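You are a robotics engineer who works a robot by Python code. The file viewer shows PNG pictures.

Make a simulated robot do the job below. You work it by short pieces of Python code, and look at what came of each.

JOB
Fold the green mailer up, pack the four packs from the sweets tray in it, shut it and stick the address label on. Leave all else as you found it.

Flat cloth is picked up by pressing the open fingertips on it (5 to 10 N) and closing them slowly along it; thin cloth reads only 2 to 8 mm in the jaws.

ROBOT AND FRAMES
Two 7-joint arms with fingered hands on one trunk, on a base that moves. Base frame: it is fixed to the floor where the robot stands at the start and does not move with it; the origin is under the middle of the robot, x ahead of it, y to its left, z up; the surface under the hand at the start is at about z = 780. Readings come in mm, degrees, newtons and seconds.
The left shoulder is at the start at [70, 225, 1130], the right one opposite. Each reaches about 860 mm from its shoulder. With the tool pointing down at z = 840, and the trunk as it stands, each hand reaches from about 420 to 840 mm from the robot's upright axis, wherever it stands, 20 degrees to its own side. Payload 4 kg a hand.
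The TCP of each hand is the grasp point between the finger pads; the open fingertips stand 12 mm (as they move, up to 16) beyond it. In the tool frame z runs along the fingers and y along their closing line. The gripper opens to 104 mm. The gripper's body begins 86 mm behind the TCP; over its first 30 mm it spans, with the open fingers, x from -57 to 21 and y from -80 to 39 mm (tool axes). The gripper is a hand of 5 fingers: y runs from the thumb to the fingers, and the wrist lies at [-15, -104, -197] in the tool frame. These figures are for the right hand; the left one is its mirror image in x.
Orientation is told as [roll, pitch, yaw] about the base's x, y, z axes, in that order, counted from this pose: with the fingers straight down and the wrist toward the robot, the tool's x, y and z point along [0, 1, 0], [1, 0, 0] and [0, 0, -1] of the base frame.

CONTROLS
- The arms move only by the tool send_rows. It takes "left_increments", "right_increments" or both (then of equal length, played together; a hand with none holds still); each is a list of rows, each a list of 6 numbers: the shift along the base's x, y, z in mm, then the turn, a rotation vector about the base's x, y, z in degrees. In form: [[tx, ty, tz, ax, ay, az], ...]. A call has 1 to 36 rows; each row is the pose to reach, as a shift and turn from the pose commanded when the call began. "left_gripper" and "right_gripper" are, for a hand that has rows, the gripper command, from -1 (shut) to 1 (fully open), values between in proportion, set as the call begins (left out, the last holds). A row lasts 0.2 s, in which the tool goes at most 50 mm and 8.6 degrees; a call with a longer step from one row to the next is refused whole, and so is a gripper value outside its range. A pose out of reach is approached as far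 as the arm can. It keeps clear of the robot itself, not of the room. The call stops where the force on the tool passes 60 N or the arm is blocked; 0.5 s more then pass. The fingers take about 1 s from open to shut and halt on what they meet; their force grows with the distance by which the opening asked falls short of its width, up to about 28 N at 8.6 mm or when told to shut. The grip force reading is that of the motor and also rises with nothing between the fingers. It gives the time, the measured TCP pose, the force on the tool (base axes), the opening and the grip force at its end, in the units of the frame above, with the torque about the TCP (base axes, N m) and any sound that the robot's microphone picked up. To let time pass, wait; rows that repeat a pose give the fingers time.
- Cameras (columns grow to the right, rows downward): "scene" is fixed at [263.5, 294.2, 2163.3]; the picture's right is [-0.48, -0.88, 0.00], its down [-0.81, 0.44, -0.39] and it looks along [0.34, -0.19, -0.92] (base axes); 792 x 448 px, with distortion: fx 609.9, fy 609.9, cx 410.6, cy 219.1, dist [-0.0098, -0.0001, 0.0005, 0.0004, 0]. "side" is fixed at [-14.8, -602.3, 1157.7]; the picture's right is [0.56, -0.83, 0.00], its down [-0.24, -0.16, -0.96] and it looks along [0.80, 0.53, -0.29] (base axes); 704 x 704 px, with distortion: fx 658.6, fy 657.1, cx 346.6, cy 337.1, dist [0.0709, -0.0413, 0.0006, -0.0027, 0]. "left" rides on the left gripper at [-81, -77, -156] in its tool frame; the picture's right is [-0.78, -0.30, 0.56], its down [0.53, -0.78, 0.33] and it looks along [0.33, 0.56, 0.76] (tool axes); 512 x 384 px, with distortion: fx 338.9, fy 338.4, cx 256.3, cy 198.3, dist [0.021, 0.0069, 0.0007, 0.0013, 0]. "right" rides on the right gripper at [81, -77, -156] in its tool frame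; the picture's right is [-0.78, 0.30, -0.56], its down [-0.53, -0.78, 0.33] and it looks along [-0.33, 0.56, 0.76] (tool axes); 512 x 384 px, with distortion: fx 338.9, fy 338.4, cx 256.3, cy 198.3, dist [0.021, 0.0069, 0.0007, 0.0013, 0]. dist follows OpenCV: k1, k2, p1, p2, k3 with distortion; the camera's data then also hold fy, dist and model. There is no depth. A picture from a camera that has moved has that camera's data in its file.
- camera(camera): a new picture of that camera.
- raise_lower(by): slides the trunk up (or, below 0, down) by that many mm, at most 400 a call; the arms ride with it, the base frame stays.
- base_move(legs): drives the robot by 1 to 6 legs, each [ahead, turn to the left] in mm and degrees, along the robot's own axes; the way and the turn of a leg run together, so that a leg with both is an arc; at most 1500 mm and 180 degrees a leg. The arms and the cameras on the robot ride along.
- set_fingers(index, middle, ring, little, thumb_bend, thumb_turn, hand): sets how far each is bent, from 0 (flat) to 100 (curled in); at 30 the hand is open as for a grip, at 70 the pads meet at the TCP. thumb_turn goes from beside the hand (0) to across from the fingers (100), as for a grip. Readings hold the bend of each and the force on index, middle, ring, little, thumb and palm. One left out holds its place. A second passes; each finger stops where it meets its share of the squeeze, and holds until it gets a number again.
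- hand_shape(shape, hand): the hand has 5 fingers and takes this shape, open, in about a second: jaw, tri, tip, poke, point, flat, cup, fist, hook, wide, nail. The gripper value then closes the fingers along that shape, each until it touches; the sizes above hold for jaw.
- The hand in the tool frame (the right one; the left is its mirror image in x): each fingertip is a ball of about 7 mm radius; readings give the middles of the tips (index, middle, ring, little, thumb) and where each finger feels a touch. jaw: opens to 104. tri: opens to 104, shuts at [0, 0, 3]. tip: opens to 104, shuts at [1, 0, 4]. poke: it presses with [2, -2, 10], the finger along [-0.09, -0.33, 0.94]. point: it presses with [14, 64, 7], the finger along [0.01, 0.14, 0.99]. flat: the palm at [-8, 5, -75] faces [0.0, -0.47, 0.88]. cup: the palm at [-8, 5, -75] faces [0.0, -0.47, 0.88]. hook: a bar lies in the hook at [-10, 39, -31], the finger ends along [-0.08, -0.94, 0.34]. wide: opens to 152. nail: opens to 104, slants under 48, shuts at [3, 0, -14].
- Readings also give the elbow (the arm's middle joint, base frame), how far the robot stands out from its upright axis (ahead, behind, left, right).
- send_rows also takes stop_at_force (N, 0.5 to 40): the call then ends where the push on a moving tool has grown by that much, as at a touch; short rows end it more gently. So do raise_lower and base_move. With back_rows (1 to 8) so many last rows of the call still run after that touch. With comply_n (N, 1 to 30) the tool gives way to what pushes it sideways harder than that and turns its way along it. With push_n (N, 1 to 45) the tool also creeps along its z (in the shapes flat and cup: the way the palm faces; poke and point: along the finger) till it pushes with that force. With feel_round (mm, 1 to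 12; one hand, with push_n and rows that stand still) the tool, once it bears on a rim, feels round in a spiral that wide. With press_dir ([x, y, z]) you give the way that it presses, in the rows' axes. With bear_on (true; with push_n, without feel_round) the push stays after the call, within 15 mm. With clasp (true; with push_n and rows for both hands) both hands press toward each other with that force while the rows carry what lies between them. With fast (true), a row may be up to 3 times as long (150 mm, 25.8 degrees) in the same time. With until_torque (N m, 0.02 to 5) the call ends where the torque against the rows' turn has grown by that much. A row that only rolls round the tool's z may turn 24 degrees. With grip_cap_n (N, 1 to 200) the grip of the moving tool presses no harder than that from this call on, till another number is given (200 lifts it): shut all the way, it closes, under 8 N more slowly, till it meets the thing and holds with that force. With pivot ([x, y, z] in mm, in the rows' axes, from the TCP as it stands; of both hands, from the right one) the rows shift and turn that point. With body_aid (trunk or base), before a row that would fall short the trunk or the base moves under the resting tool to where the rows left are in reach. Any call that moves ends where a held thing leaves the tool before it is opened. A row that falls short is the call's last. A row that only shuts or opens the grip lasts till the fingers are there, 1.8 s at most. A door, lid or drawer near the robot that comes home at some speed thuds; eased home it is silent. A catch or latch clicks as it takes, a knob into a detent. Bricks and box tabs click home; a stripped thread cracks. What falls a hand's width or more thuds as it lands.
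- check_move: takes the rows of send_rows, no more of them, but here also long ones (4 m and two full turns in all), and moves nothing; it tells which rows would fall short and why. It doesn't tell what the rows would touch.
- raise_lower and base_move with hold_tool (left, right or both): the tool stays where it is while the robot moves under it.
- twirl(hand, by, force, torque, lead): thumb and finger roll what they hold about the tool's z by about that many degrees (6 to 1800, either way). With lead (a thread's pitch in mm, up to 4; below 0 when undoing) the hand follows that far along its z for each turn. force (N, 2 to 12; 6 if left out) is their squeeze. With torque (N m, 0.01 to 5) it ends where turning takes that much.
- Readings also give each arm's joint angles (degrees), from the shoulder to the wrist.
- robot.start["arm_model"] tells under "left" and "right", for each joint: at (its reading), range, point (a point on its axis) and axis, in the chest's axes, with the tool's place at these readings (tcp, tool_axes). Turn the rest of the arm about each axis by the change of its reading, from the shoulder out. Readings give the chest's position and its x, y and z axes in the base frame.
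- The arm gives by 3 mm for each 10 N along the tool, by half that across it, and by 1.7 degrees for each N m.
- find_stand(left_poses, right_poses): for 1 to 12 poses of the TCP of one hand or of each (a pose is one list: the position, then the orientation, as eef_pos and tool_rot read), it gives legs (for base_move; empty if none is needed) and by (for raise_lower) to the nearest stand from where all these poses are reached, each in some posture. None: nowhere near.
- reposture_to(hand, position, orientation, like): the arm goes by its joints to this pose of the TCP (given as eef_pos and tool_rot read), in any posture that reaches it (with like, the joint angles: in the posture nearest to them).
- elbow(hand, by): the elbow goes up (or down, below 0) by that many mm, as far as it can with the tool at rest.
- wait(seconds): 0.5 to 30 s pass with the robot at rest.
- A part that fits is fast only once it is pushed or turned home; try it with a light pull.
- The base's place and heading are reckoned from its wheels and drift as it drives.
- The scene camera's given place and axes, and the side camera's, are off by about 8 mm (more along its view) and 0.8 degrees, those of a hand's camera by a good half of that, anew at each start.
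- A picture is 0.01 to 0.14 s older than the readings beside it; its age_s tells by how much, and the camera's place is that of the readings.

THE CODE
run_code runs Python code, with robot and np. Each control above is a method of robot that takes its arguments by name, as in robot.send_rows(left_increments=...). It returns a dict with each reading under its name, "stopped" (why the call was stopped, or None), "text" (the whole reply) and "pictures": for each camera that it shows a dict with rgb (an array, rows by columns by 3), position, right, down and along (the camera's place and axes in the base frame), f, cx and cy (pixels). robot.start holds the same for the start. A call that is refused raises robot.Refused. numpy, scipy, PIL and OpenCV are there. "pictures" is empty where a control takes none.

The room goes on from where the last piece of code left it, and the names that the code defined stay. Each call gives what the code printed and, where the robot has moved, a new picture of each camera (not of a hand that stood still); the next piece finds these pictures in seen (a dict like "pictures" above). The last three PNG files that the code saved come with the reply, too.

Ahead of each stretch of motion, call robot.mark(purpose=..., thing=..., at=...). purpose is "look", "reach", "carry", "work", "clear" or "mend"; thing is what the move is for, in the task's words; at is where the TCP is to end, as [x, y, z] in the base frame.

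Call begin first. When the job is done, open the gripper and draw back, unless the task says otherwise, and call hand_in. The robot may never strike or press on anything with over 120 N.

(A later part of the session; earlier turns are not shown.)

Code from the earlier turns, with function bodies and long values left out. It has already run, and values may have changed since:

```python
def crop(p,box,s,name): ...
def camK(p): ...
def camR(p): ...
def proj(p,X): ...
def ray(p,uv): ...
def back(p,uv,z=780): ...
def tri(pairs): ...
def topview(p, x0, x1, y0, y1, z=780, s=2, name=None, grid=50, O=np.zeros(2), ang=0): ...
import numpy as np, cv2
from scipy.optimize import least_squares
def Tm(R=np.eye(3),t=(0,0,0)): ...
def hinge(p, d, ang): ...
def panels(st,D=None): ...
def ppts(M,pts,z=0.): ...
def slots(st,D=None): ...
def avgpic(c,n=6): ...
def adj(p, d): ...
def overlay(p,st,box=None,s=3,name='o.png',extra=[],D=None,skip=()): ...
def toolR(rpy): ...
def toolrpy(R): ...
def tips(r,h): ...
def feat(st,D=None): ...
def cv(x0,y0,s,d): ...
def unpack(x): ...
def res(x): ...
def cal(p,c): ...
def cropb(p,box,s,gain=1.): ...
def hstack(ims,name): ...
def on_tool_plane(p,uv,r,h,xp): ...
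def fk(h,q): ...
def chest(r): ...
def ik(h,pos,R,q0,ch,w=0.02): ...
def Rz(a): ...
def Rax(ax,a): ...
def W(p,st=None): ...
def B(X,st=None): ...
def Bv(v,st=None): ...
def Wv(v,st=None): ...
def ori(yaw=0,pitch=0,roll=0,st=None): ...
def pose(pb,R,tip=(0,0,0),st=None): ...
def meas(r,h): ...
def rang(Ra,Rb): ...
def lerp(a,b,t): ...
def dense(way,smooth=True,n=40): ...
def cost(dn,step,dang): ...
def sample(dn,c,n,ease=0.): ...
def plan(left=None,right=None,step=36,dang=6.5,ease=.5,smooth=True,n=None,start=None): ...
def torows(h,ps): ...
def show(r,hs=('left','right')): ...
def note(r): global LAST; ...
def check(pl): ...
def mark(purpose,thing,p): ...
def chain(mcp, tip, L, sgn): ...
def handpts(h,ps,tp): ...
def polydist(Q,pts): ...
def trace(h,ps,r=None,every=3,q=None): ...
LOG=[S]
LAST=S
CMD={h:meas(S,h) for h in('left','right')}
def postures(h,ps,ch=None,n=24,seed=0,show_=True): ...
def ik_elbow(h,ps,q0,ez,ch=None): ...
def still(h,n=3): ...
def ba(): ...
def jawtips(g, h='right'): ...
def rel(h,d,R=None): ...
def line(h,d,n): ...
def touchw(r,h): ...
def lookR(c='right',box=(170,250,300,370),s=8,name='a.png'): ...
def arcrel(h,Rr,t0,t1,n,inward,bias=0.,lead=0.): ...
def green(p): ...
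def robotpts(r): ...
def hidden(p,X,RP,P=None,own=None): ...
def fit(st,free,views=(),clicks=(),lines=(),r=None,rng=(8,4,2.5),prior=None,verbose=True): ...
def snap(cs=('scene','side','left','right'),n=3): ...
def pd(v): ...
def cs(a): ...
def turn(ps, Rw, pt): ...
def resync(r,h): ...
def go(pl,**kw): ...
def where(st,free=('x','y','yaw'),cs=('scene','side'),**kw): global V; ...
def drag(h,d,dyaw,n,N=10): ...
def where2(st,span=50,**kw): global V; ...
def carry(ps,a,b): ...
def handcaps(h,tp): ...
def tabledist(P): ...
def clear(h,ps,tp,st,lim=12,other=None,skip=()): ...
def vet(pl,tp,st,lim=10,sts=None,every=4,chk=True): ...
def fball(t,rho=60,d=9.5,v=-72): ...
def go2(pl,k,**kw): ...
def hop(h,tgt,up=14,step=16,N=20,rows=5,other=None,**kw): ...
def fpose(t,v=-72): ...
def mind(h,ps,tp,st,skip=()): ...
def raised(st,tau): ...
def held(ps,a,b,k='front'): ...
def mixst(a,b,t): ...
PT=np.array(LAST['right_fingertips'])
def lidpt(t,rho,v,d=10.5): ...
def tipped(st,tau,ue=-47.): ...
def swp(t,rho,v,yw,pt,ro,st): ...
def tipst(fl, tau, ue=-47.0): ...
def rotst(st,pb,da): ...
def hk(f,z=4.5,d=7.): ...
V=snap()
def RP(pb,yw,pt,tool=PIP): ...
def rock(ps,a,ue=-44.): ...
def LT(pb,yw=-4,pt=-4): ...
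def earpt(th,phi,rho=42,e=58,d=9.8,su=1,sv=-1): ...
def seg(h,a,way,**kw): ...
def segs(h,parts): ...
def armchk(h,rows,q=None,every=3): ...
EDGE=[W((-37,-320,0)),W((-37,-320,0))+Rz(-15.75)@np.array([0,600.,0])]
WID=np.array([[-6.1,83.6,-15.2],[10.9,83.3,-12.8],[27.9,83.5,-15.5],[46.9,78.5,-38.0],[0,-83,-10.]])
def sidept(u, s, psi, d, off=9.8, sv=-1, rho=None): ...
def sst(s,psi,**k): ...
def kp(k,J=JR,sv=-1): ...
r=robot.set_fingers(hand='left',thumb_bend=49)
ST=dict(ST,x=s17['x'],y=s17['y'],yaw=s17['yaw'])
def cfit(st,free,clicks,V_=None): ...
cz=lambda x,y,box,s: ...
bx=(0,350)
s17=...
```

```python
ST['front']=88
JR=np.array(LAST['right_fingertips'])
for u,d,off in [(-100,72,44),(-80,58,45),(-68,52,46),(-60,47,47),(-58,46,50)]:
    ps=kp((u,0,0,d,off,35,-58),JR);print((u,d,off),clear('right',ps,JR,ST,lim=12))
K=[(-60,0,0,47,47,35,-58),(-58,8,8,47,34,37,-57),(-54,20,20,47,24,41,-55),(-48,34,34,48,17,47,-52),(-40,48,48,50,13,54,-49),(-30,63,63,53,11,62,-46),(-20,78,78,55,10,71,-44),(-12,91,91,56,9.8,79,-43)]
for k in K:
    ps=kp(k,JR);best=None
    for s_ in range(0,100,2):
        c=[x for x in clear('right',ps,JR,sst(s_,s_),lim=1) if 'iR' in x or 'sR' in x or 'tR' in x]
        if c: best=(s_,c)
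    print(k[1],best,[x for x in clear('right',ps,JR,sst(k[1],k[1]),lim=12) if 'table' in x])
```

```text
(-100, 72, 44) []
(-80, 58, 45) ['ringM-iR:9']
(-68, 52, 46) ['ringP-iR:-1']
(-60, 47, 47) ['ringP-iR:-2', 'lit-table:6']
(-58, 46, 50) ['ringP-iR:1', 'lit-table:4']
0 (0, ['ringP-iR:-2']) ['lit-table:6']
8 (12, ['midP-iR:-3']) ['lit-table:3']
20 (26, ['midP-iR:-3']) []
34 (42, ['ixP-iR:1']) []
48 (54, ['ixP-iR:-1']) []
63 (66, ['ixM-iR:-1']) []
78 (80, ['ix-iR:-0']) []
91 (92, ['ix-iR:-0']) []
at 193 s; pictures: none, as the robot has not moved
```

```python
K[0]=(-64,0,0,46,50,34,-58);K[1]=(-63,8,8,46,35,36,-57);K[2]=(-57,20,20,47,24,40,-55)
k0=kp(K[0],JR)
rows=segs('right',[([k0],dict(step=22)),([kp(k,JR) for k in K[1:6]],dict(step=20,dang=5))]);print(len(rows))
mark('work','mailer right side wall (fold up)',rows[-1][0])
r=go({'right':rows});show(r,('left',));print(r['left_bend'],r['left_fingertips'][4])
V=snap();s_=dict(sst(66,66),eFR=70,eBR=70)
overlay(V['scene'],s_,(330,200,660,448),3,'a.png');overlay(V['side'],s_,(0,300,400,704),2,'b.png');
```

```text
14
t 197.1 stopped: None ['left_touch: [-, [9.6, 94.1, -10.5], -, -, [6.9, -16.9, -45.9]]']
  right tcp [ -50.9 -214.6   85.4] rpy [ -0.1 -45.8  61.9] err [ 2.5 -0.4 -1.4] 0.3 F [0.3 0.9 0.5] ff [0.0, 0.1, 0.0, 0.0, 0.1, 0.0] gap 62.1
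    ix [ -42.4 -186.7  109.9] mid [ -27.4 -194.2  109.2] th [ -62.4 -236.8   54.9] q [ -1.  63. -31. 128.  62.  -2. -12.] elb [ -54. -517.  973.]
t 197.1 stopped: None ['left_touch: [-, [9.6, 94.1, -10.5], -, -, [6.9, -16.9, -45.9]]']
  left tcp [-74.2  39.4  26.5] rpy [ 0.1 22.6 -0. ] err [ 0.7 -0.7  4.8] 1.9 F [-0.8  1.2 13.9] ff [0.0, 11.7, 0.0, 0.0, 2.7, 0.0] gap 105.2
    ix [ 8.8 33.3  8.4] mid [14.2 50.9  7.9] th [-96.1  82.3  45.1] q [ 103.   32. -126.  107.   78.  -52.   64.] elb [ 215.  386. 1189.]
[14.0, 12.0, 13.0, 0.0, 0.0, 100.0] [42.9, -27.4, -8.7]
at 197 s; pictures: scene, right, left, side, a.png, b.png
```

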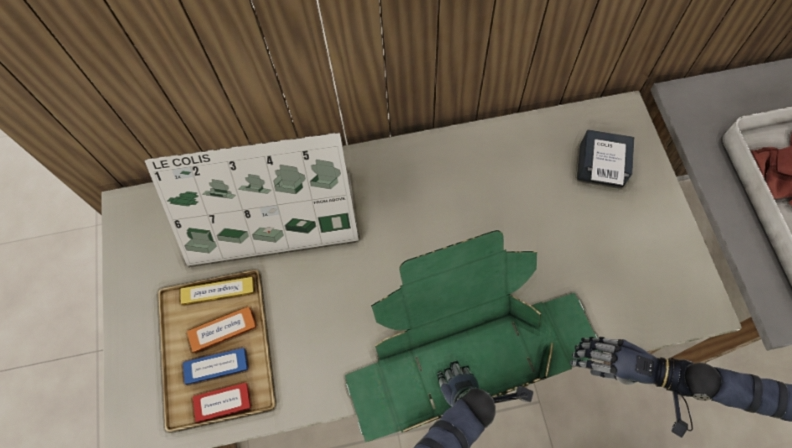

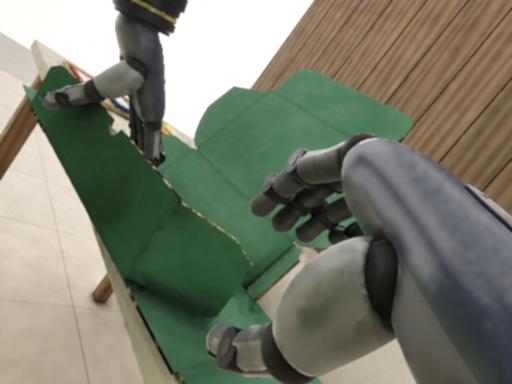

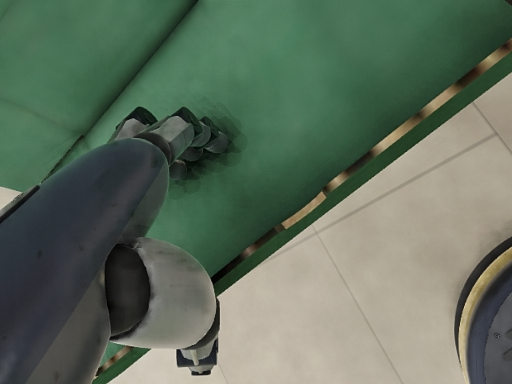

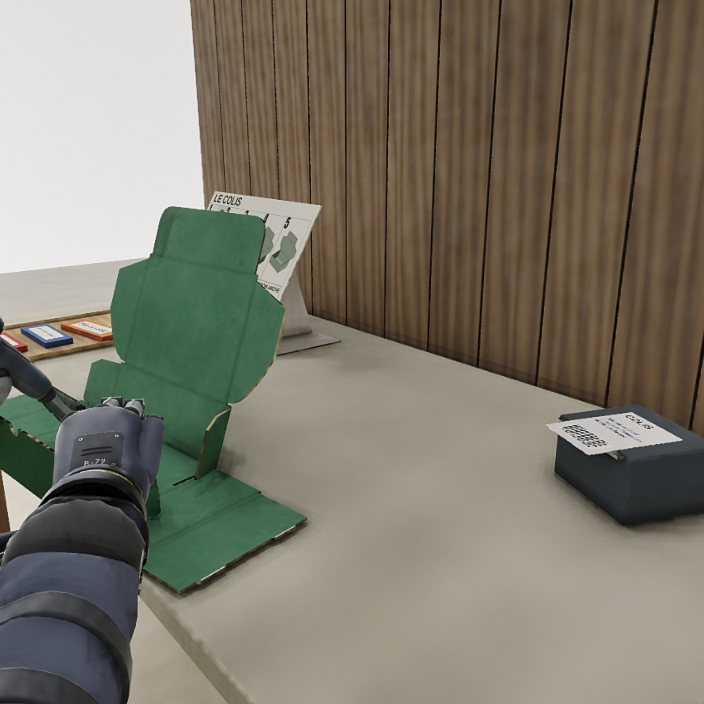

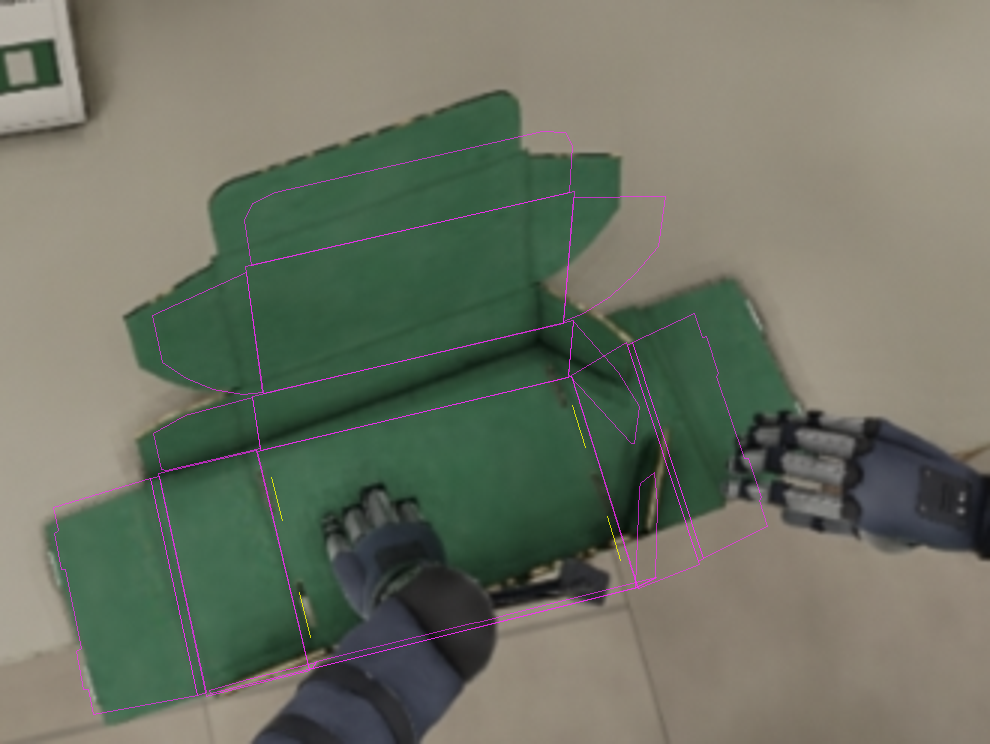

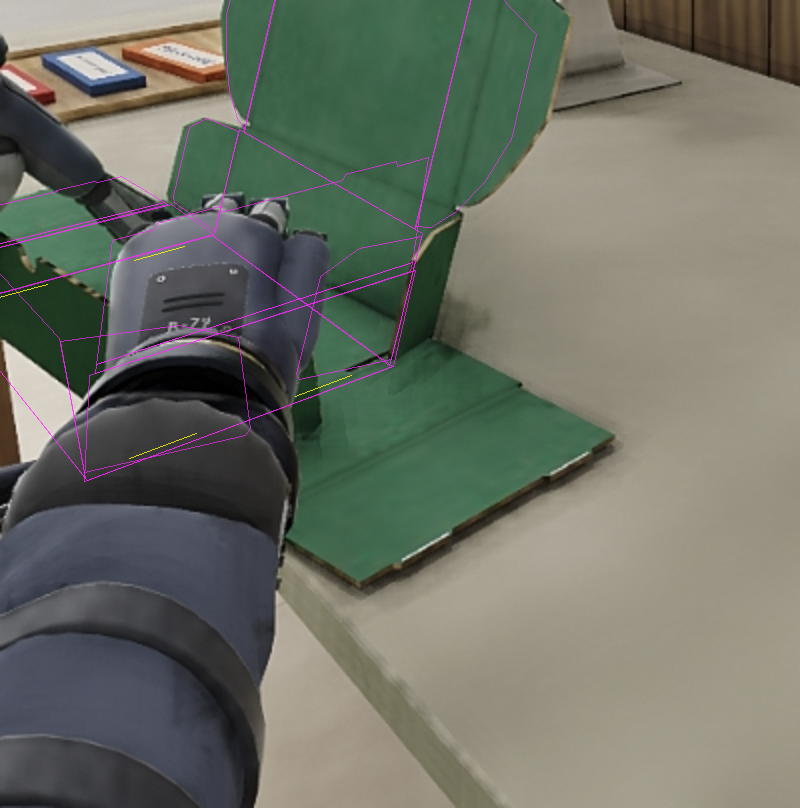

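```python
bx=(330,200)
s18=cfit(dict(ST,yaw=-8,front=92),['x','y','yaw'],[('scene','iR10',cz(733,277,bx,3)),('scene','iL1',cz(45,522,bx,3)),('scene','iL10',cz(105,723,bx,3)),('side','iR10',cz(614,436,(0,300),2)),('side','iR1',cz(362,584,(0,300),2))])
s18=fit(s18,['x','y','yaw','back'],[V['scene'],V['side']],rng=(4,2.5))
overlay(V['scene'],s18,(330,200,660,448),3,'a.png');hstack([overlay(V['left'],s18,None,1.5,None),overlay(V['right'],s18,None,1.5,None)],'c.png')
print([B(e,s18) for e in EDGE]);print(LAST['text'])
```

```text
{'x': np.float64(424.6), 'y': np.float64(62.7), 'yaw': np.float64(-8.1)} res [-1.8  0.1 -1.4  0.3 -0.9  0.3  0.7  1.7  0.3  0.9]
fit n 241 med 0.73 {'x': (418.6, 0.4), 'y': (61.7, 0.3), 'yaw': (-8.6, 0.1), 'back': (69.4, 0.1)}
[array([ -86.21, -320.63,    0.  ]), array([-11.69, 274.73,   0.  ])]
clock: 197.1
left_eef_pos: [339.0, 119.9, 809.5]
left_tool_rot: [0.1, 22.6, -14.4]
left_contact_force: [-0.5, 1.4, 13.9]
left_torque: [-0.21, -1.17, 0.05]
left_finger_gap: 105.2
left_grasp_force: 7.2
left_shape: fingers
left_bend: [14.0, 12.0, 13.0, 0.0, 0.0, 100.0]
left_finger forces: [0.0, 11.7, 0.0, 0.0, 2.7, 0.0]
left_fingertips: [[-6.1, 83.6, -15.2], [11.6, 88.8, -16.8], [27.5, 84.1, -17.4], [45.7, 78.4, -37.7], [42.9, -27.4, -8.7]]
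left_touch: [-, [9.6, 94.1, -10.5], -, -, [6.9, -16.9, -45.9]]
left_joint angles: [103.4, 31.7, -126.1, 106.7, 78.3, -52.0, 64.5]
left_elbow: [215.2, 386.1, 1188.6]
right_eef_pos: [298.5, -131.9, 868.4]
right_tool_rot: [-0.1, -45.8, 47.5]
right_contact_force: [0.5, 0.8, 0.5]
right_torque: [0.01, 0.01, 0.03]
right_finger_gap: 62.1
right_grasp_force: 0.0
right_shape: jaw
right_bend: [46.0, 46.0, 46.0, 46.0, 46.0, 99.0]
right_finger forces: [0.0, 0.1, 0.0, 0.0, 0.1, 0.0]
right_fingertips: [[5.7, 37.5, 3.4], [-11.1, 37.3, 4.3], [-27.5, 39.4, -0.3], [-43.6, 40.8, -12.2], [-0.3, -39.3, 3.3]]
right_joint angles: [-1.0, 63.1, -30.8, 127.7, 61.5, -1.7, -12.0]
right_elbow: [-54.4, -517.0, 973.4]
right joints allow a turn about the tool's z of: [60.0, 0.0]
trunk travel left (down, up): [-627.0, 313.0]
robot x, y, heading: [-137.0, -0.7, -0.2]
stands out: [587.0, 270.0, 461.0, 594.0]
chest position: [-140.8, 0.4, 1132.4]
chest axes: [[1.0, 0.0003, 0.0015], [-0.0003, 1.0, 0.0001], [-0.0015, -0.0001, 1.0]]
at 197 s; pictures: a.png, c.png
```

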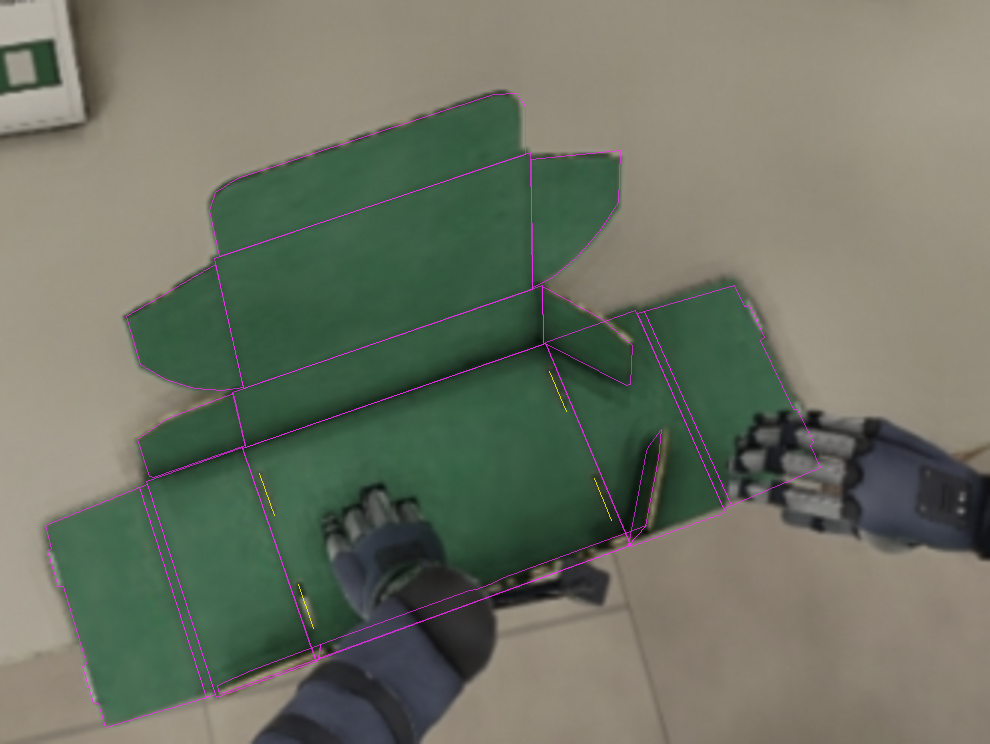

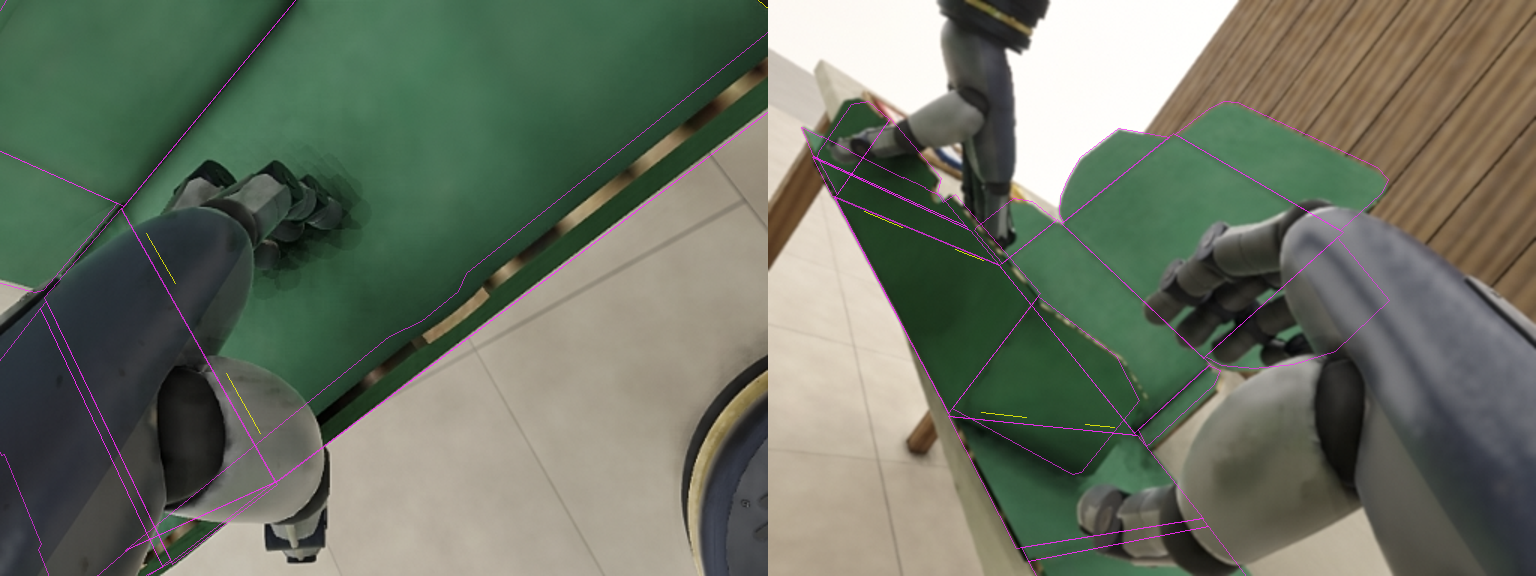

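```python
s19=fit(dict(s18,front=87,sR=3),['x','y','yaw','back','sR'],[V['scene'],V['side']],rng=(5,4,2.5))
overlay(V['side'],s19,(130,470,330,620),5,'a.png');overlay(V['scene'],s19,(520,275,620,375),8,'b.png')
print(B(feat(s19)['iR10'],s19))
```

```text
fit n 254 med 0.7 {'x': (419.1, 0.3), 'y': (61.0, 0.3), 'yaw': (-8.5, 0.1), 'back': (69.5, 0.1), 'sR': (2.3, 0.2)}
[  75.59 -283.89    6.4 ]
at 197 s; pictures: a.png, b.png
```

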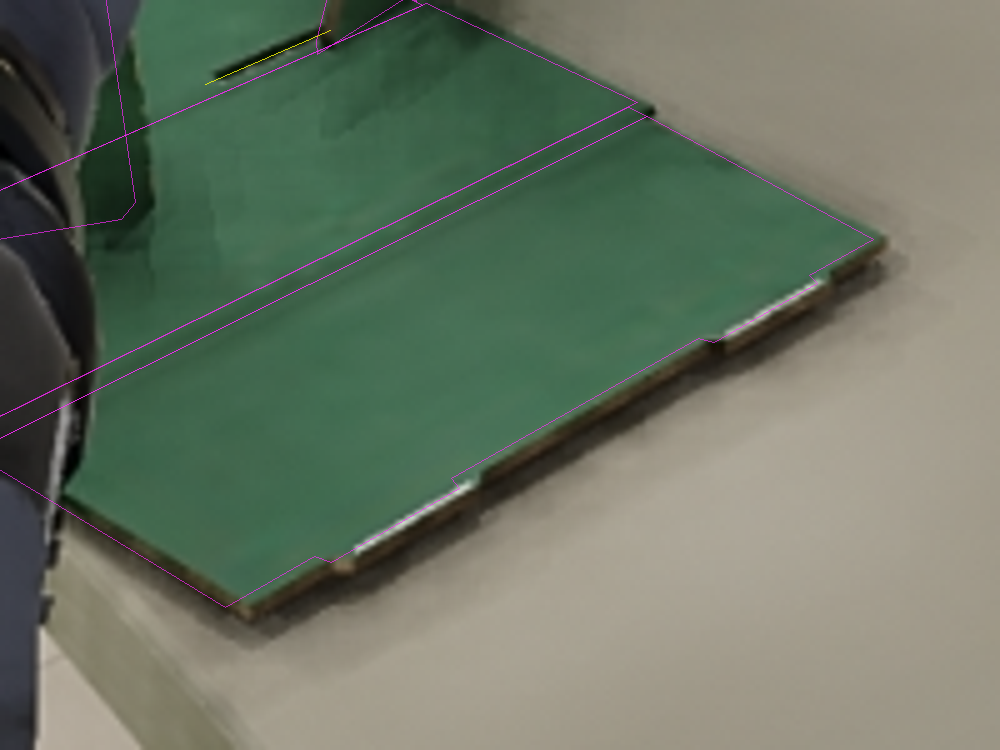

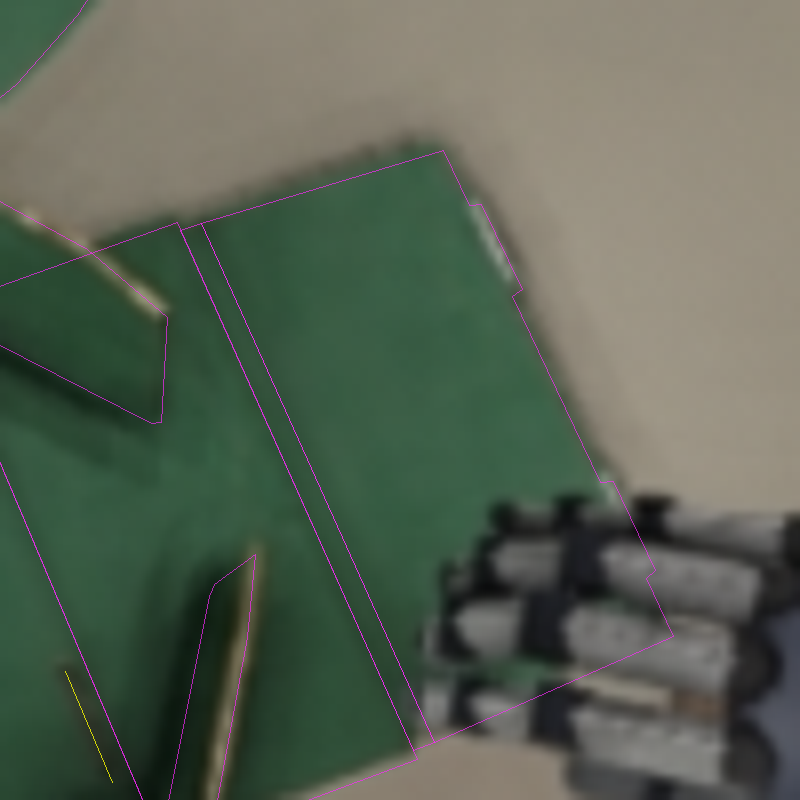

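```python
ST=dict(x=420.,y=61.,z=783.,yaw=-8.4,front=65,back=70,eBR=55,eFR=54,sR=2)
print([B(e).round() for e in EDGE])
J1=np.array([[6,59,3],[-11,59,4],[-28,60,0],[-43,57,-19],[0,-60,2.]])
for yw in (0,18,34):
    ps=pose((-13,-38,8),ori(yw,21),J1[1]);print(yw,B(ps[0]+ps[1]@J1[4]).round(),[(f,[c for c in clear('right',ps,J1,dict(ST,front=f),lim=8) if 'base' not in c and 'table' not in c]) for f in (65,76,88)])
armchk('right',[lerp(CMD['right'],ps,t) for t in np.linspace(.2,1,5)],every=9)
JL=JR*[-1,1,1];JL[2]=[26.5,38.1,.8]
def eL(t,f,yw,pt,ro=0,su=1,rho=40,e=58,d=9.8,J=None): return pose(earpt(t,f,rho,e,d,su=su,sv=1),ori(yw,pt,ro),(JL if J is None else J)[0])
q=np.array(LOG[70]['left_joint angles']) if False else np.array([69,51,-97,71,141,-53,-95.])
for a in [(70,-25,-55,-25),(76,0,-55,-25),(80,30,-58,-25),(78,55,-62,-25),(74,80,-66,-25),(71,100,-66,-25),(70,113,-62,-25)]:
    ps=eL(*a);q,e,ea,pts=ik('left',ps[0],ps[1],q,chest(LAST));print(a,clear('left',ps,JL,dict(ST,back=a[0],eBL=max(a[1],0)),lim=12),q.round(),round(e,1))
```

```text
[array([ -89., -320.,    0.]), array([-12., 275.,   0.])]
0 [-123.  -27.   53.] [(65, ['th-front:-7']), (76, ['thM-front:1']), (88, [])]
18 [-121.  -62.   53.] [(65, ['th-front:-7']), (76, ['thM-front:-0']), (88, [])]
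34 [-111.  -91.   53.] [(65, ['th-front:-7']), (76, ['thM-front:-9']), (88, ['thM-front:5'])]
r 0 [  3.  47. -25. 131.  41. -35.   6.] e 0.0 0.0 elb [ -40. -461.  904.] cam 292 lim 13
r 4 [  44.    5.  -47.   95.   31. -104.   28.] e 0.0 0.0 elb [ 167. -241.  904.] cam 478 lim 11
(70, -25, -55, -25) ['ixP-eBL:-0', 'th-iL:2', 'th-table:-11'] [ 69.  32. -85.  31. 154. -60. -96.] 0.0
(76, 0, -55, -25) ['ixM-eBL:-9', 'th-iL:-3', 'th-table:-1'] [ 69.  41. -86.  45. 153. -55. -93.] 0.0
(80, 30, -58, -25) ['ixM-eBL:-8', 'th-iL:3', 'th-table:6'] [ 68.  47. -86.  55. 153. -54. -93.] 0.0
(78, 55, -62, -25) ['ixM-eBL:-5', 'th-iL:8', 'th-table:11'] [ 69.  49. -87.  59. 152. -55. -93.] 0.0
(74, 80, -66, -25) ['ixM-eBL:-1'] [ 70.  48. -87.  61. 151. -57. -93.] 0.0
(71, 100, -66, -25) ['ix-eBL:0'] [ 70.  48. -88.  65. 151. -53. -91.] 0.0
(70, 113, -62, -25) ['ix-eBL:0'] [ 70.  50. -89.  71. 150. -45. -87.] 0.0
at 197 s; pictures: none, as the robot has not moved
```

```python
PL=PT*[-1,1,1];IXL=PL[0]
q=np.array([69,51,-97,71,141,-53,-95.])
EBl=[(70,-24,-58,-8),(76,-2,-60,-8),(81,20,-66,-8),(80,45,-74,-8),(76,75,-80,-8),(72,98,-82,-8),(70,113,-82,-8)]
for a in EBl:
    ps=eL(*a,J=PL,e=60,rho=42);q,e,ea,pts=ik('left',ps[0],ps[1],q,chest(LAST));print(a,clear('left',ps,PL,dict(ST,back=a[0],eBL=max(a[1],0)),lim=12),q.round(),round(e,1))
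for uf in (-20,-24):
  for yw in (0,36,42):
    ps=pose((uf,-25,8),ori(yw,21),J1[1]);print(uf,yw,B(ps[0]+ps[1]@J1[4]).round(),[(f,[c for c in clear('right',ps,J1,dict(ST,front=f),lim=8) if 'base' not in c and 'table' not in c]) for f in ((65,) if yw==0 else (80,84,88))])
postures('right',ps,n=12);
```

```text
(70, -24, -58, -8) ['ixP-eBL:-4'] [ 73.  28. -94.  19. 145. -68. -93.] 0.0
(76, -2, -60, -8) ['ixM-eBL:-9'] [ 74.  36. -95.  32. 144. -65. -91.] 0.0
(81, 20, -66, -8) ['ixM-eBL:-5'] [ 75.  37. -95.  32. 143. -70. -95.] 0.0
(80, 45, -74, -8) ['ix-eBL:0'] [  75.   35.  -95.   29.  143.  -77. -101.] 0.0
(76, 75, -80, -8) ['ix-eBL:0'] [  77.   35.  -96.   34.  142.  -78. -102.] 0.0
(72, 98, -82, -8) ['ix-eBL:0'] [  77.   35.  -96.   38.  141.  -77. -100.] 0.0
(70, 113, -82, -8) ['ix-eBL:0'] [ 78.  34. -97.  40. 141. -75. -98.] 0.0
-20 0 [-130.  -14.   53.] [(65, ['thM-front:-2'])]
-20 36 [-116.  -81.   53.] [(80, ['thM-front:0']), (84, ['thM-front:5']), (88, [])]
-20 42 [-109.  -91.   53.] [(80, ['thM-front:-5']), (84, ['thM-front:-0']), (88, ['thM-front:5'])]
-24 0 [-134.  -14.   53.] [(65, ['thM-front:1'])]
-24 36 [-120.  -81.   53.] [(80, ['thM-front:4']), (84, []), (88, [])]
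-24 42 [-113.  -91.   53.] [(80, ['thM-front:-1']), (84, ['thM-front:3']), (88, [])]
   11 [  44.    5.  -48.   95.   33. -104.   22.] [ 167. -238.  904.]
   20 [ 54.  12. -62.  95.  46. -95.  32.] [ 200. -278.  951.]
   22 [ 57.  14. -65.  95.  49. -93.  34.] [ 206. -284.  962.]
   23 [ 58.  14. -67.  95.  50. -92.  35.] [ 210. -287.  970.]
   25 [ 61.  15. -70.  95.  52. -90.  37.] [ 215. -292.  981.]
   28 [ 64.  16. -74.  95.  55. -87.  39.] [ 221. -296.  994.]
   30 [ 66.  17. -77.  95.  57. -85.  40.] [ 225. -300. 1007.]
   39 [  80.   18.  -94.   95. -112.   72. -133.] [ 244. -305. 1075.]
   40 [ 82.  17. -96.  95.  69. -71.  47.] [ 246. -304. 1084.]
   40 [  85.   17. -100.   95. -108.   68. -131.] [ 249. -302. 1100.]
at 197 s; pictures: none, as the robot has not moved
```

```python
q=np.array([69,51,-97,71,141,-53,-95.])
EBl=[(70,-22,-70,6),(76,-2,-70,4),(81,20,-72,0),(80,45,-75,-4),(76,75,-78,-6),(72,98,-80,-6),(70,113,-80,-6)]
for a in EBl:
    ps=eL(*a,J=PL,e=61,rho=40);q,e,ea,pts=ik('left',ps[0],ps[1],q,chest(LAST));print(a,clear('left',ps,PL,dict(ST,back=a[0],eBL=max(a[1],0)),lim=12),q.round(),round(e,1))
l0=CMD['left']
wL=[(l0[0]+[0,0,8],l0[1]),(l0[0]+[0,6,62],l0[1]),pose((-20,170,150),ori(-25,14))]
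rowsL=[l0,l0]+seg('left',l0,wL,step=36)
print([clear('left',p,WID,ST,lim=10) for p in rowsL])
mark('clear','mailer front wall',rowsL[-1][0])
r=go({'left':rowsL},left_gripper=1)
r=robot.set_fingers(hand='left',index=0,middle=100,ring=100,little=100,thumb_bend=100);note(r);print(r['left_bend'],r['left_fingertips'])
s20=where(ST,free=('x','y','yaw','back'),cs=('scene','side'),rng=(8,4,2.5))
overlay(V['scene'],s20,(330,200,660,448),3,'a.png');
```

```text
(70, -22, -70, 6) ['ixP-eBL:3'] [ 78.  19. -93.   7. 127. -76. -97.] 9.7
(76, -2, -70, 4) ['ixM-eBL:-9'] [ 78.  21. -93.   7. 129. -80. -99.] 3.4
(81, 20, -72, 0) ['ixM-eBL:-4'] [ 77.  29. -91.  20. 131. -79. -98.] 0.0
(80, 45, -75, -4) ['ix-eBL:0'] [ 75.  35. -89.  31. 133. -77. -97.] 0.0
(76, 75, -78, -6) ['ix-eBL:0'] [ 75.  39. -89.  41. 133. -75. -96.] 0.0
(72, 98, -80, -6) ['ix-eBL:0'] [ 75.  38. -90.  45. 133. -74. -94.] 0.0
(70, 113, -80, -6) ['ix-eBL:0'] [ 76.  37. -90.  46. 132. -73. -92.] 0.0
[['mid-base:-7', 'mid-table:-6'], ['mid-base:-7', 'mid-table:-6'], [], [], [], [], [], [], [], []]
t 199.4 stopped: None []
  left tcp [-22.9 171.8 149.1] rpy [ -0.1  14.7 -24.9] err [-2.9  1.8 -0.9] 0.7 F [ 0.   0.5 -1. ] ff [0.0, 0.0, 0.1, 0.0, 0.0, 0.1] gap 151.9
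    ix [ 51.3 130.6 142.6] mid [ 58.2 146.2 140.2] th [-93.1 203.7 184.9] q [ 111.   49. -117.   96.   99.  -56.   10.] elb [ 148.  467. 1207.]
  resynced left
[1.0, 37.0, 40.0, 37.0, 85.0, 100.0] [[-11.6, 94.7, -23.9], [10.6, 50.8, -2.4], [33.2, 46.8, -2.7], [55.5, 49.7, -16.2], [6.7, -3.9, 2.3]]
fit n 249 med 0.76 {'x': (419.9, 0.3), 'y': (61.4, 0.3), 'yaw': (-8.6, 0.1), 'back': (69.6, 0.1)}
at 201 s; pictures: scene, left, side, a.png
```

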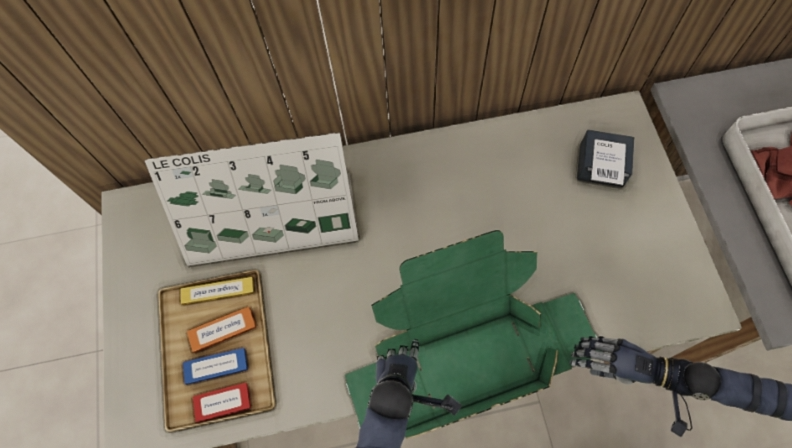

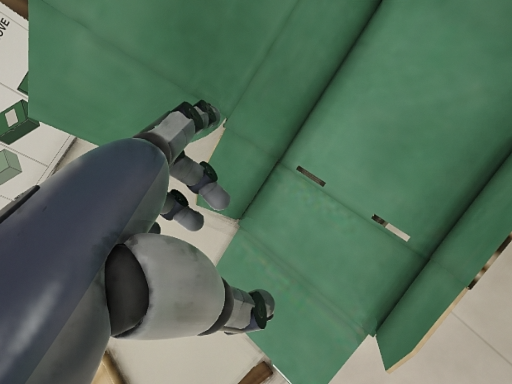

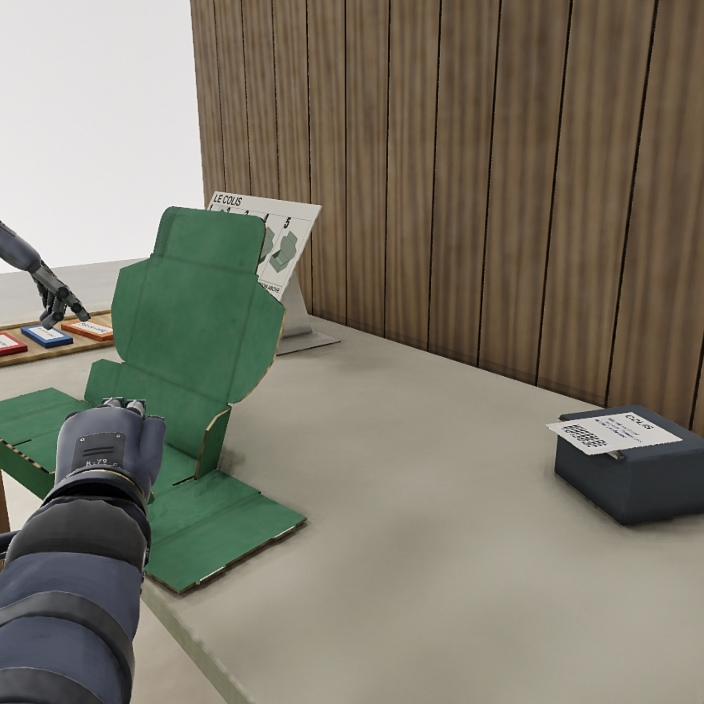

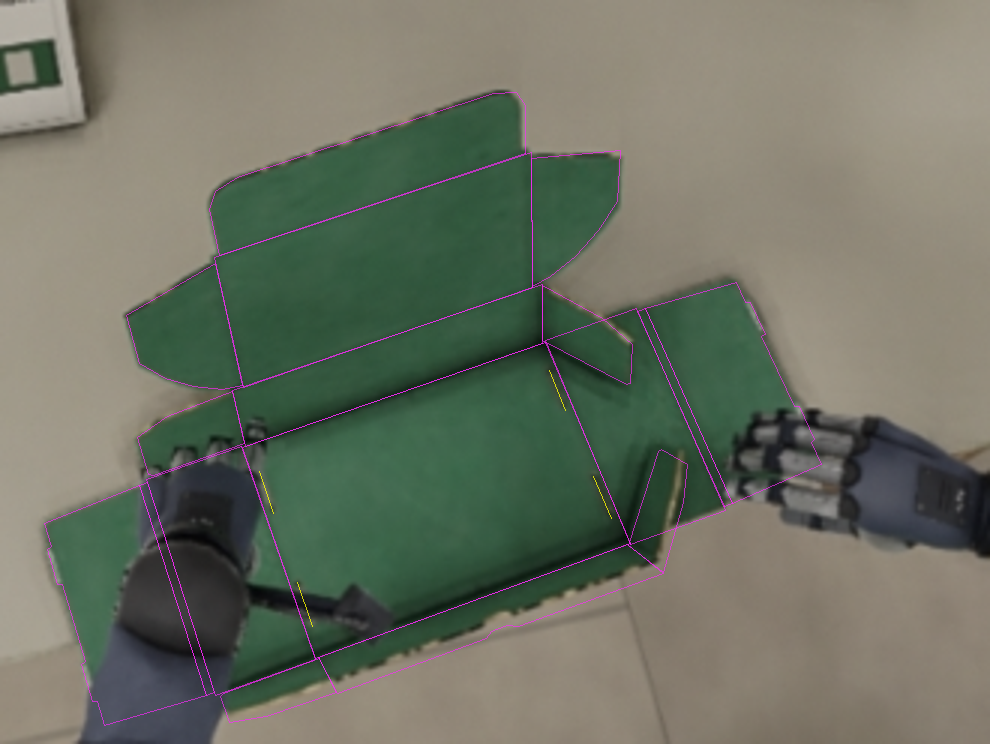

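```python
ST=dict(ST,x=s20['x']+.5,y=s20['y'],yaw=-8.5,front=72)
q=np.array([69,51,-97,71,141,-53,-95.])
stL=pose((130,196,33),ori(-48,2),IXL)
print(clear('left',stL,PL,ST,lim=14),ik('left',stL[0],stL[1],q,chest(LAST))[:2])
EBl=[(73,-8,-50,0),(79,12,-55,-2),(81,35,-64,-4),(79,58,-72,-6),(75,80,-78,-6),(72,100,-80,-6),(70,113,-80,-6)]
wayBL=[]
for a in EBl:
    ps=eL(*a,J=PL,e=60,rho=40,d=9.8+max(0,(35-a[1])*.22));wayBL.append(ps);q,e,ea,pts=ik('left',ps[0],ps[1],q,chest(LAST));print(a,clear('left',ps,PL,dict(ST,back=a[0],eBL=max(a[1],0)),lim=12),q.round(),round(e,1))
ldR=pose((-17,-28,8),ori(0,21),J1[1]);print(clear('right',ldR,J1,ST,lim=12))
r0=CMD['right']
wR=[(lerp(r0,ldR,.35)[0]+[0,0,75],lerp(r0,ldR,.4)[1]),(ldR[0]+Wv([-4,-8,70]),lerp(r0,ldR,.93)[1]),(ldR[0]+[0,0,28],ldR[1]),(ldR[0]+[0,0,4],ldR[1])]
wL=[pose((70,232,120),ori(-36,8),IXL),pose((122,232,50),ori(-45,3),IXL),stL]
pl=plan(left=wL,right=wR,dang=7.5)
vet(pl,dict(left=PL,right=J1),ST,lim=12,every=5)
```

```text
['ixM-eBL:8'] (array([  81.96,   39.05, -104.92,   44.33,  134.32,  -53.64,  -68.33]), np.float64(0.004036778584062897))
(73, -8, -50, 0) ['ixM-eBL:-5'] [  81.   41. -104.   49.  135.  -51.  -70.] 0.0
(79, 12, -55, -2) ['ixM-eBL:-8'] [  80.   45. -102.   52.  137.  -55.  -76.] 0.0
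(81, 35, -64, -4) ['ixM-eBL:-2'] [  79.   45. -100.   50.  139.  -62.  -86.] 0.0
(79, 58, -72, -6) ['ix-eBL:0'] [ 78.  42. -98.  45. 141. -69. -94.] 0.0
(75, 80, -78, -6) ['ix-eBL:0'] [ 78.  39. -98.  43. 140. -73. -97.] 0.0
(72, 100, -80, -6) ['ix-eBL:0'] [ 79.  38. -98.  45. 140. -72. -96.] 0.0
(70, 113, -80, -6) ['ix-eBL:0'] [ 79.  37. -98.  46. 139. -71. -94.] 0.0
['mid-base:1', 'thM-front:1', 'mid-table:4']
13 l:ixM-eBL:8 | r:mid-base:5 thM-front:2 mid-table:8
left 0 [ 111.   51. -117.   95.  100.  -56.    7.] 0.0 0.0 elb [ 142.  469. 1203.] wr [ 388.  289. 1148.]
left 5 [ 104.   59. -113.   83.  110.  -55.  -24.] 0.0 0.0 elb [ 113.  498. 1169.] wr [ 405.  404. 1119.]
left 10 [  84.   44. -102.   49.  128.  -55.  -62.] 0.0 0.0 elb [ 178.  442. 1099.] wr [ 479.  442. 1021.]
left 13 [  80.   39. -100.   44.  130.  -55.  -67.] 0.0 0.0 elb [ 194.  419. 1082.] wr [492. 415. 994.]
right 0 [ -6.  55. -20. 132.  53. -16.  -4.] 0.0 0.0 elb [ -72. -490.  934.] wr [ 162. -286.  953.]
right 5 [ 25.  21. -31. 137.  22. -91.  33.] 0.0 0.0 elb [  80. -335.  857.] wr [ 189. -151. 1082.]
right 10 [  59.    7.  -61.  100.   39. -110.   74.] 0.0 0.0 elb [ 220. -246.  972.] wr [ 293.   25. 1105.]
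right 13 [  59.    6.  -68.   90.   41. -103.   78.] 0.0 0.0 elb [ 217. -239.  966.] wr [ 319.   44. 1041.]
every row is in reach
at 201 s; pictures: scene, side
```

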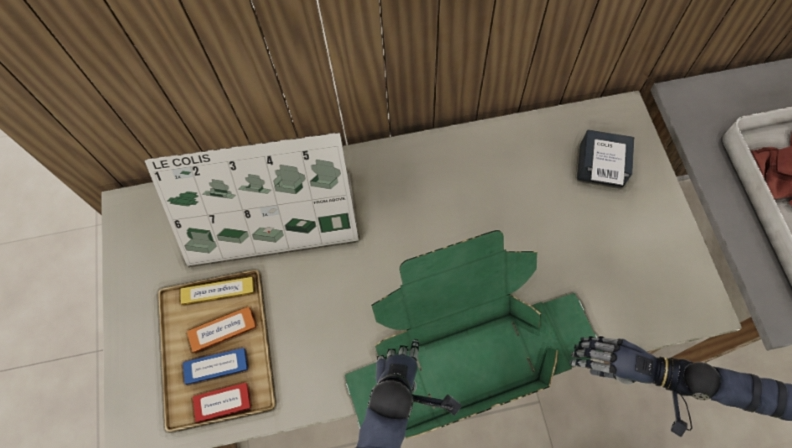

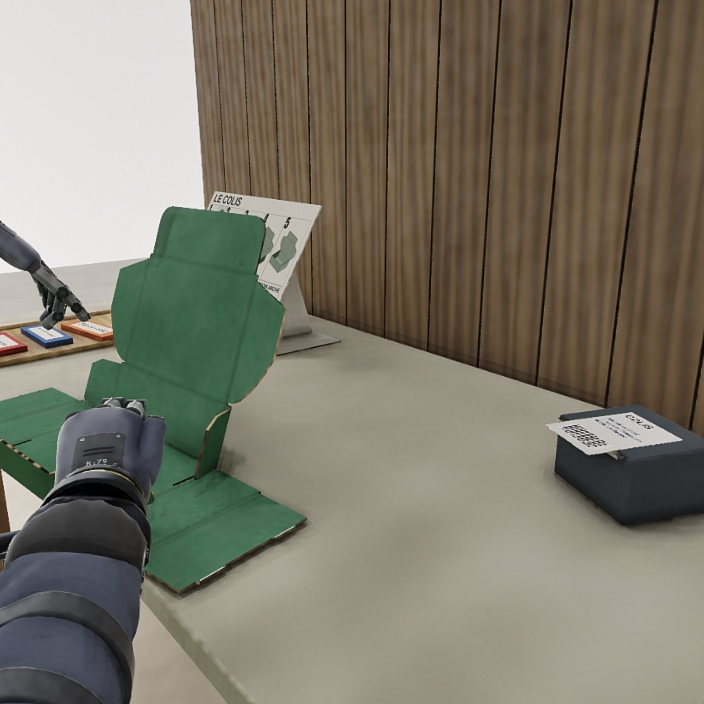

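```python
ldR=pose((-21,-28,8),ori(8,21),J1[1]);print(clear('right',ldR,J1,ST,lim=12))
wR=[(lerp(r0,ldR,.35)[0]+[0,0,75],lerp(r0,ldR,.4)[1]),(ldR[0]+Wv([-4,-8,70]),lerp(r0,ldR,.93)[1]),(ldR[0]+[0,0,28],ldR[1]),(ldR[0]+[0,0,5],ldR[1])]
pl=plan(left=wL,right=wR,dang=7.5)
mark('reach','mailer floor (hold it down) and left back ear',ldR[0])
r=go(pl,right_gripper=1)
print(r['left_fingertips'],r['right_fingertips'])
p,R=CMD['right']
r=go({'right':[(p-[0,0,4],R)]+[(p-[0,0,7],R)]*4},push_n=22,press_dir=[0,0,-1],bear_on=True)
resync(r,'right')
```

```text
['mid-base:1', 'thM-front:5', 'mid-table:4']
t 204.7 stopped: None []
  left tcp [ 73.4 278.5   8.8] rpy [ -0.    1.7 -48.3] err [ 0.7  1.1 -1.4] 0.4 F [-0.1 -0.1 -0.3] ff [0.0, 0.0, 0.0, 0.0, 0.1, 0.0] gap 44.6
    ix [129.7 198.9  30.7] mid [ 76.3 290.4  66.8] th [ 92.6 245.2  41.7] q [  80.   39. -100.   44.  131.  -54.  -68.] elb [ 195.  417. 1081.]
  right tcp [-73.5 -25.3  36.2] rpy [-0.3 21.3  7.9] err [ 2.1 -0.8 -1.7] 0.4 F [0.6 0.2 1.3] ff [0.0, 0.1, 0.0, 0.0, 0.0, 0.1] gap 97.4
    ix [-21.7 -12.1  11.9] mid [-18.9 -29.3  10.7] th [-127.8  -33.5   56.4] q [  54.    6.  -62.   92.   37. -104.   66.] elb [ 202. -240.  946.]
[[-10.9, 96.2, -24.8], [10.1, -8.7, -57.8], [23.7, -11.1, -59.6], [29.3, -19.1, -45.1], [-7.8, 36.6, -34.0]] [[6.0, 58.3, 3.3], [-11.4, 59.2, 4.4], [-28.4, 58.4, 0.0], [-43.1, 55.8, -18.9], [-0.6, -58.5, 1.1]]
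t 206.6 stopped: None ['right_touch: [-, [-8.2, 58.0, 11.5], -, -, [0.3, -45.6, -28.1]]']
  right tcp [-72.3 -23.5  30.1] rpy [-0.1 19.   7.6] err [ 0.6 -0.4  6.2] 1.7 F [-2.3 -3.6 22.4] ff [0.0, 20.1, 0.1, 0.0, 2.9, 0.1] gap 95.7
    ix [-19.5 -10.5   8. ] mid [-19.8 -28.7   7.9] th [-129.4  -29.6   48.8] q [  53.    6.  -63.   92.   34. -103.   67.] elb [ 199. -240.  943.]
at 207 s; pictures: scene, right, left, side
```

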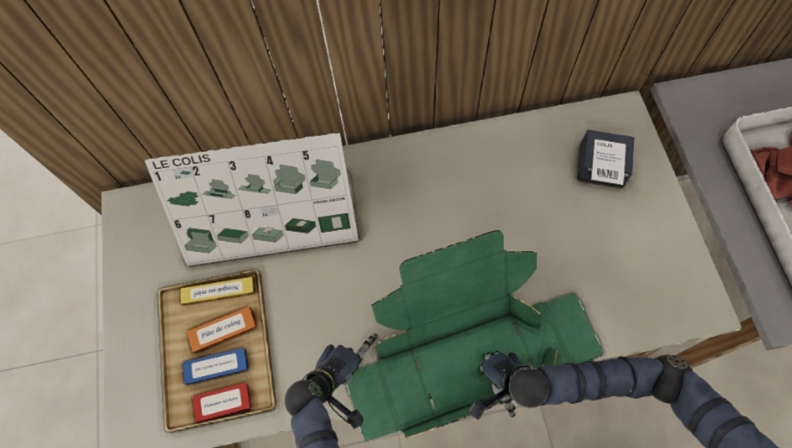

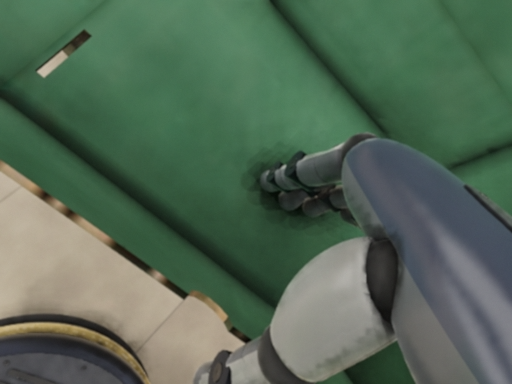

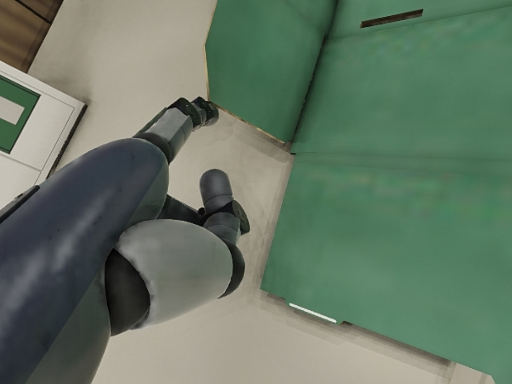

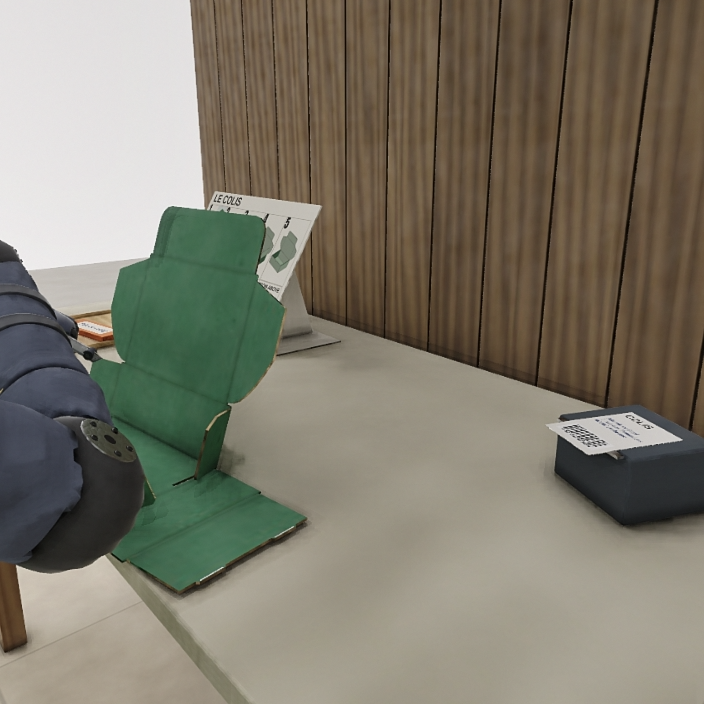

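```python
PL=np.array(LAST['left_fingertips']);IXL=np.array([-11.4,97,-25.5])
m=meas(LAST,'right');CMD['right']=m;ct=np.array([-8.2,58.0,11.5])
rows=[turn(m,Rz(a),ct) for a in (3,9,15.5,22,27.5,31.5,33)]
mark('work','mailer front wall (hold it upright)',rows[-1][0])
r=go({'right':rows},push_n=23,press_dir=[0,0,-1],bear_on=True);resync(r,'right')
def touchb(r,h): 
    p,R=meas(r,h);return [None if t is None else B(p+R@np.array(t)).round(1) for t in r[h+'_touch']]
print(touchb(r,'right'))
s21=where(dict(ST,front=86),free=('x','y','yaw','back'),cs=('scene','side'),rng=(8,4,2.5))
V=snap();overlay(V['scene'],s21,(330,200,660,448),3,'a.png');hstack([overlay(V['left'],s21,None,1.5,None),overlay(V['right'],s21,None,1.5,None)],'c.png')
```

```text
t 209.7 stopped: None ['right_touch: [-, [-7.9, 61.8, 10.3], -, -, [-1.5, -39.7, -34.1]]']
  right tcp [-65.  -52.5  30.2] rpy [-0.7 18.8 40. ] err [ 0.2 -0.4  6.2] 2.0 F [-3.2 -7.  23. ] ff [0.0, 23.2, 0.0, 0.1, 0.9, 0.0] gap 102.4
    ix [-27.4 -13.1   8.2] mid [-16.2 -26.4   7.7] th [-107.1  -88.8   47.1] q [ 55.  13. -64.  95.  45. -92.  35.] elb [ 204. -283.  956.]
[None, array([-17.6, -23.1,   0.6]), None, None, array([-84.7, -70.4,  75.3])]
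fit n 238 med 0.86 {'x': (421.2, 0.3), 'y': (61.8, 0.3), 'yaw': (-8.6, 0.1), 'back': (69.9, 0.1)}
at 210 s; pictures: scene, right, side, a.png, c.png
```

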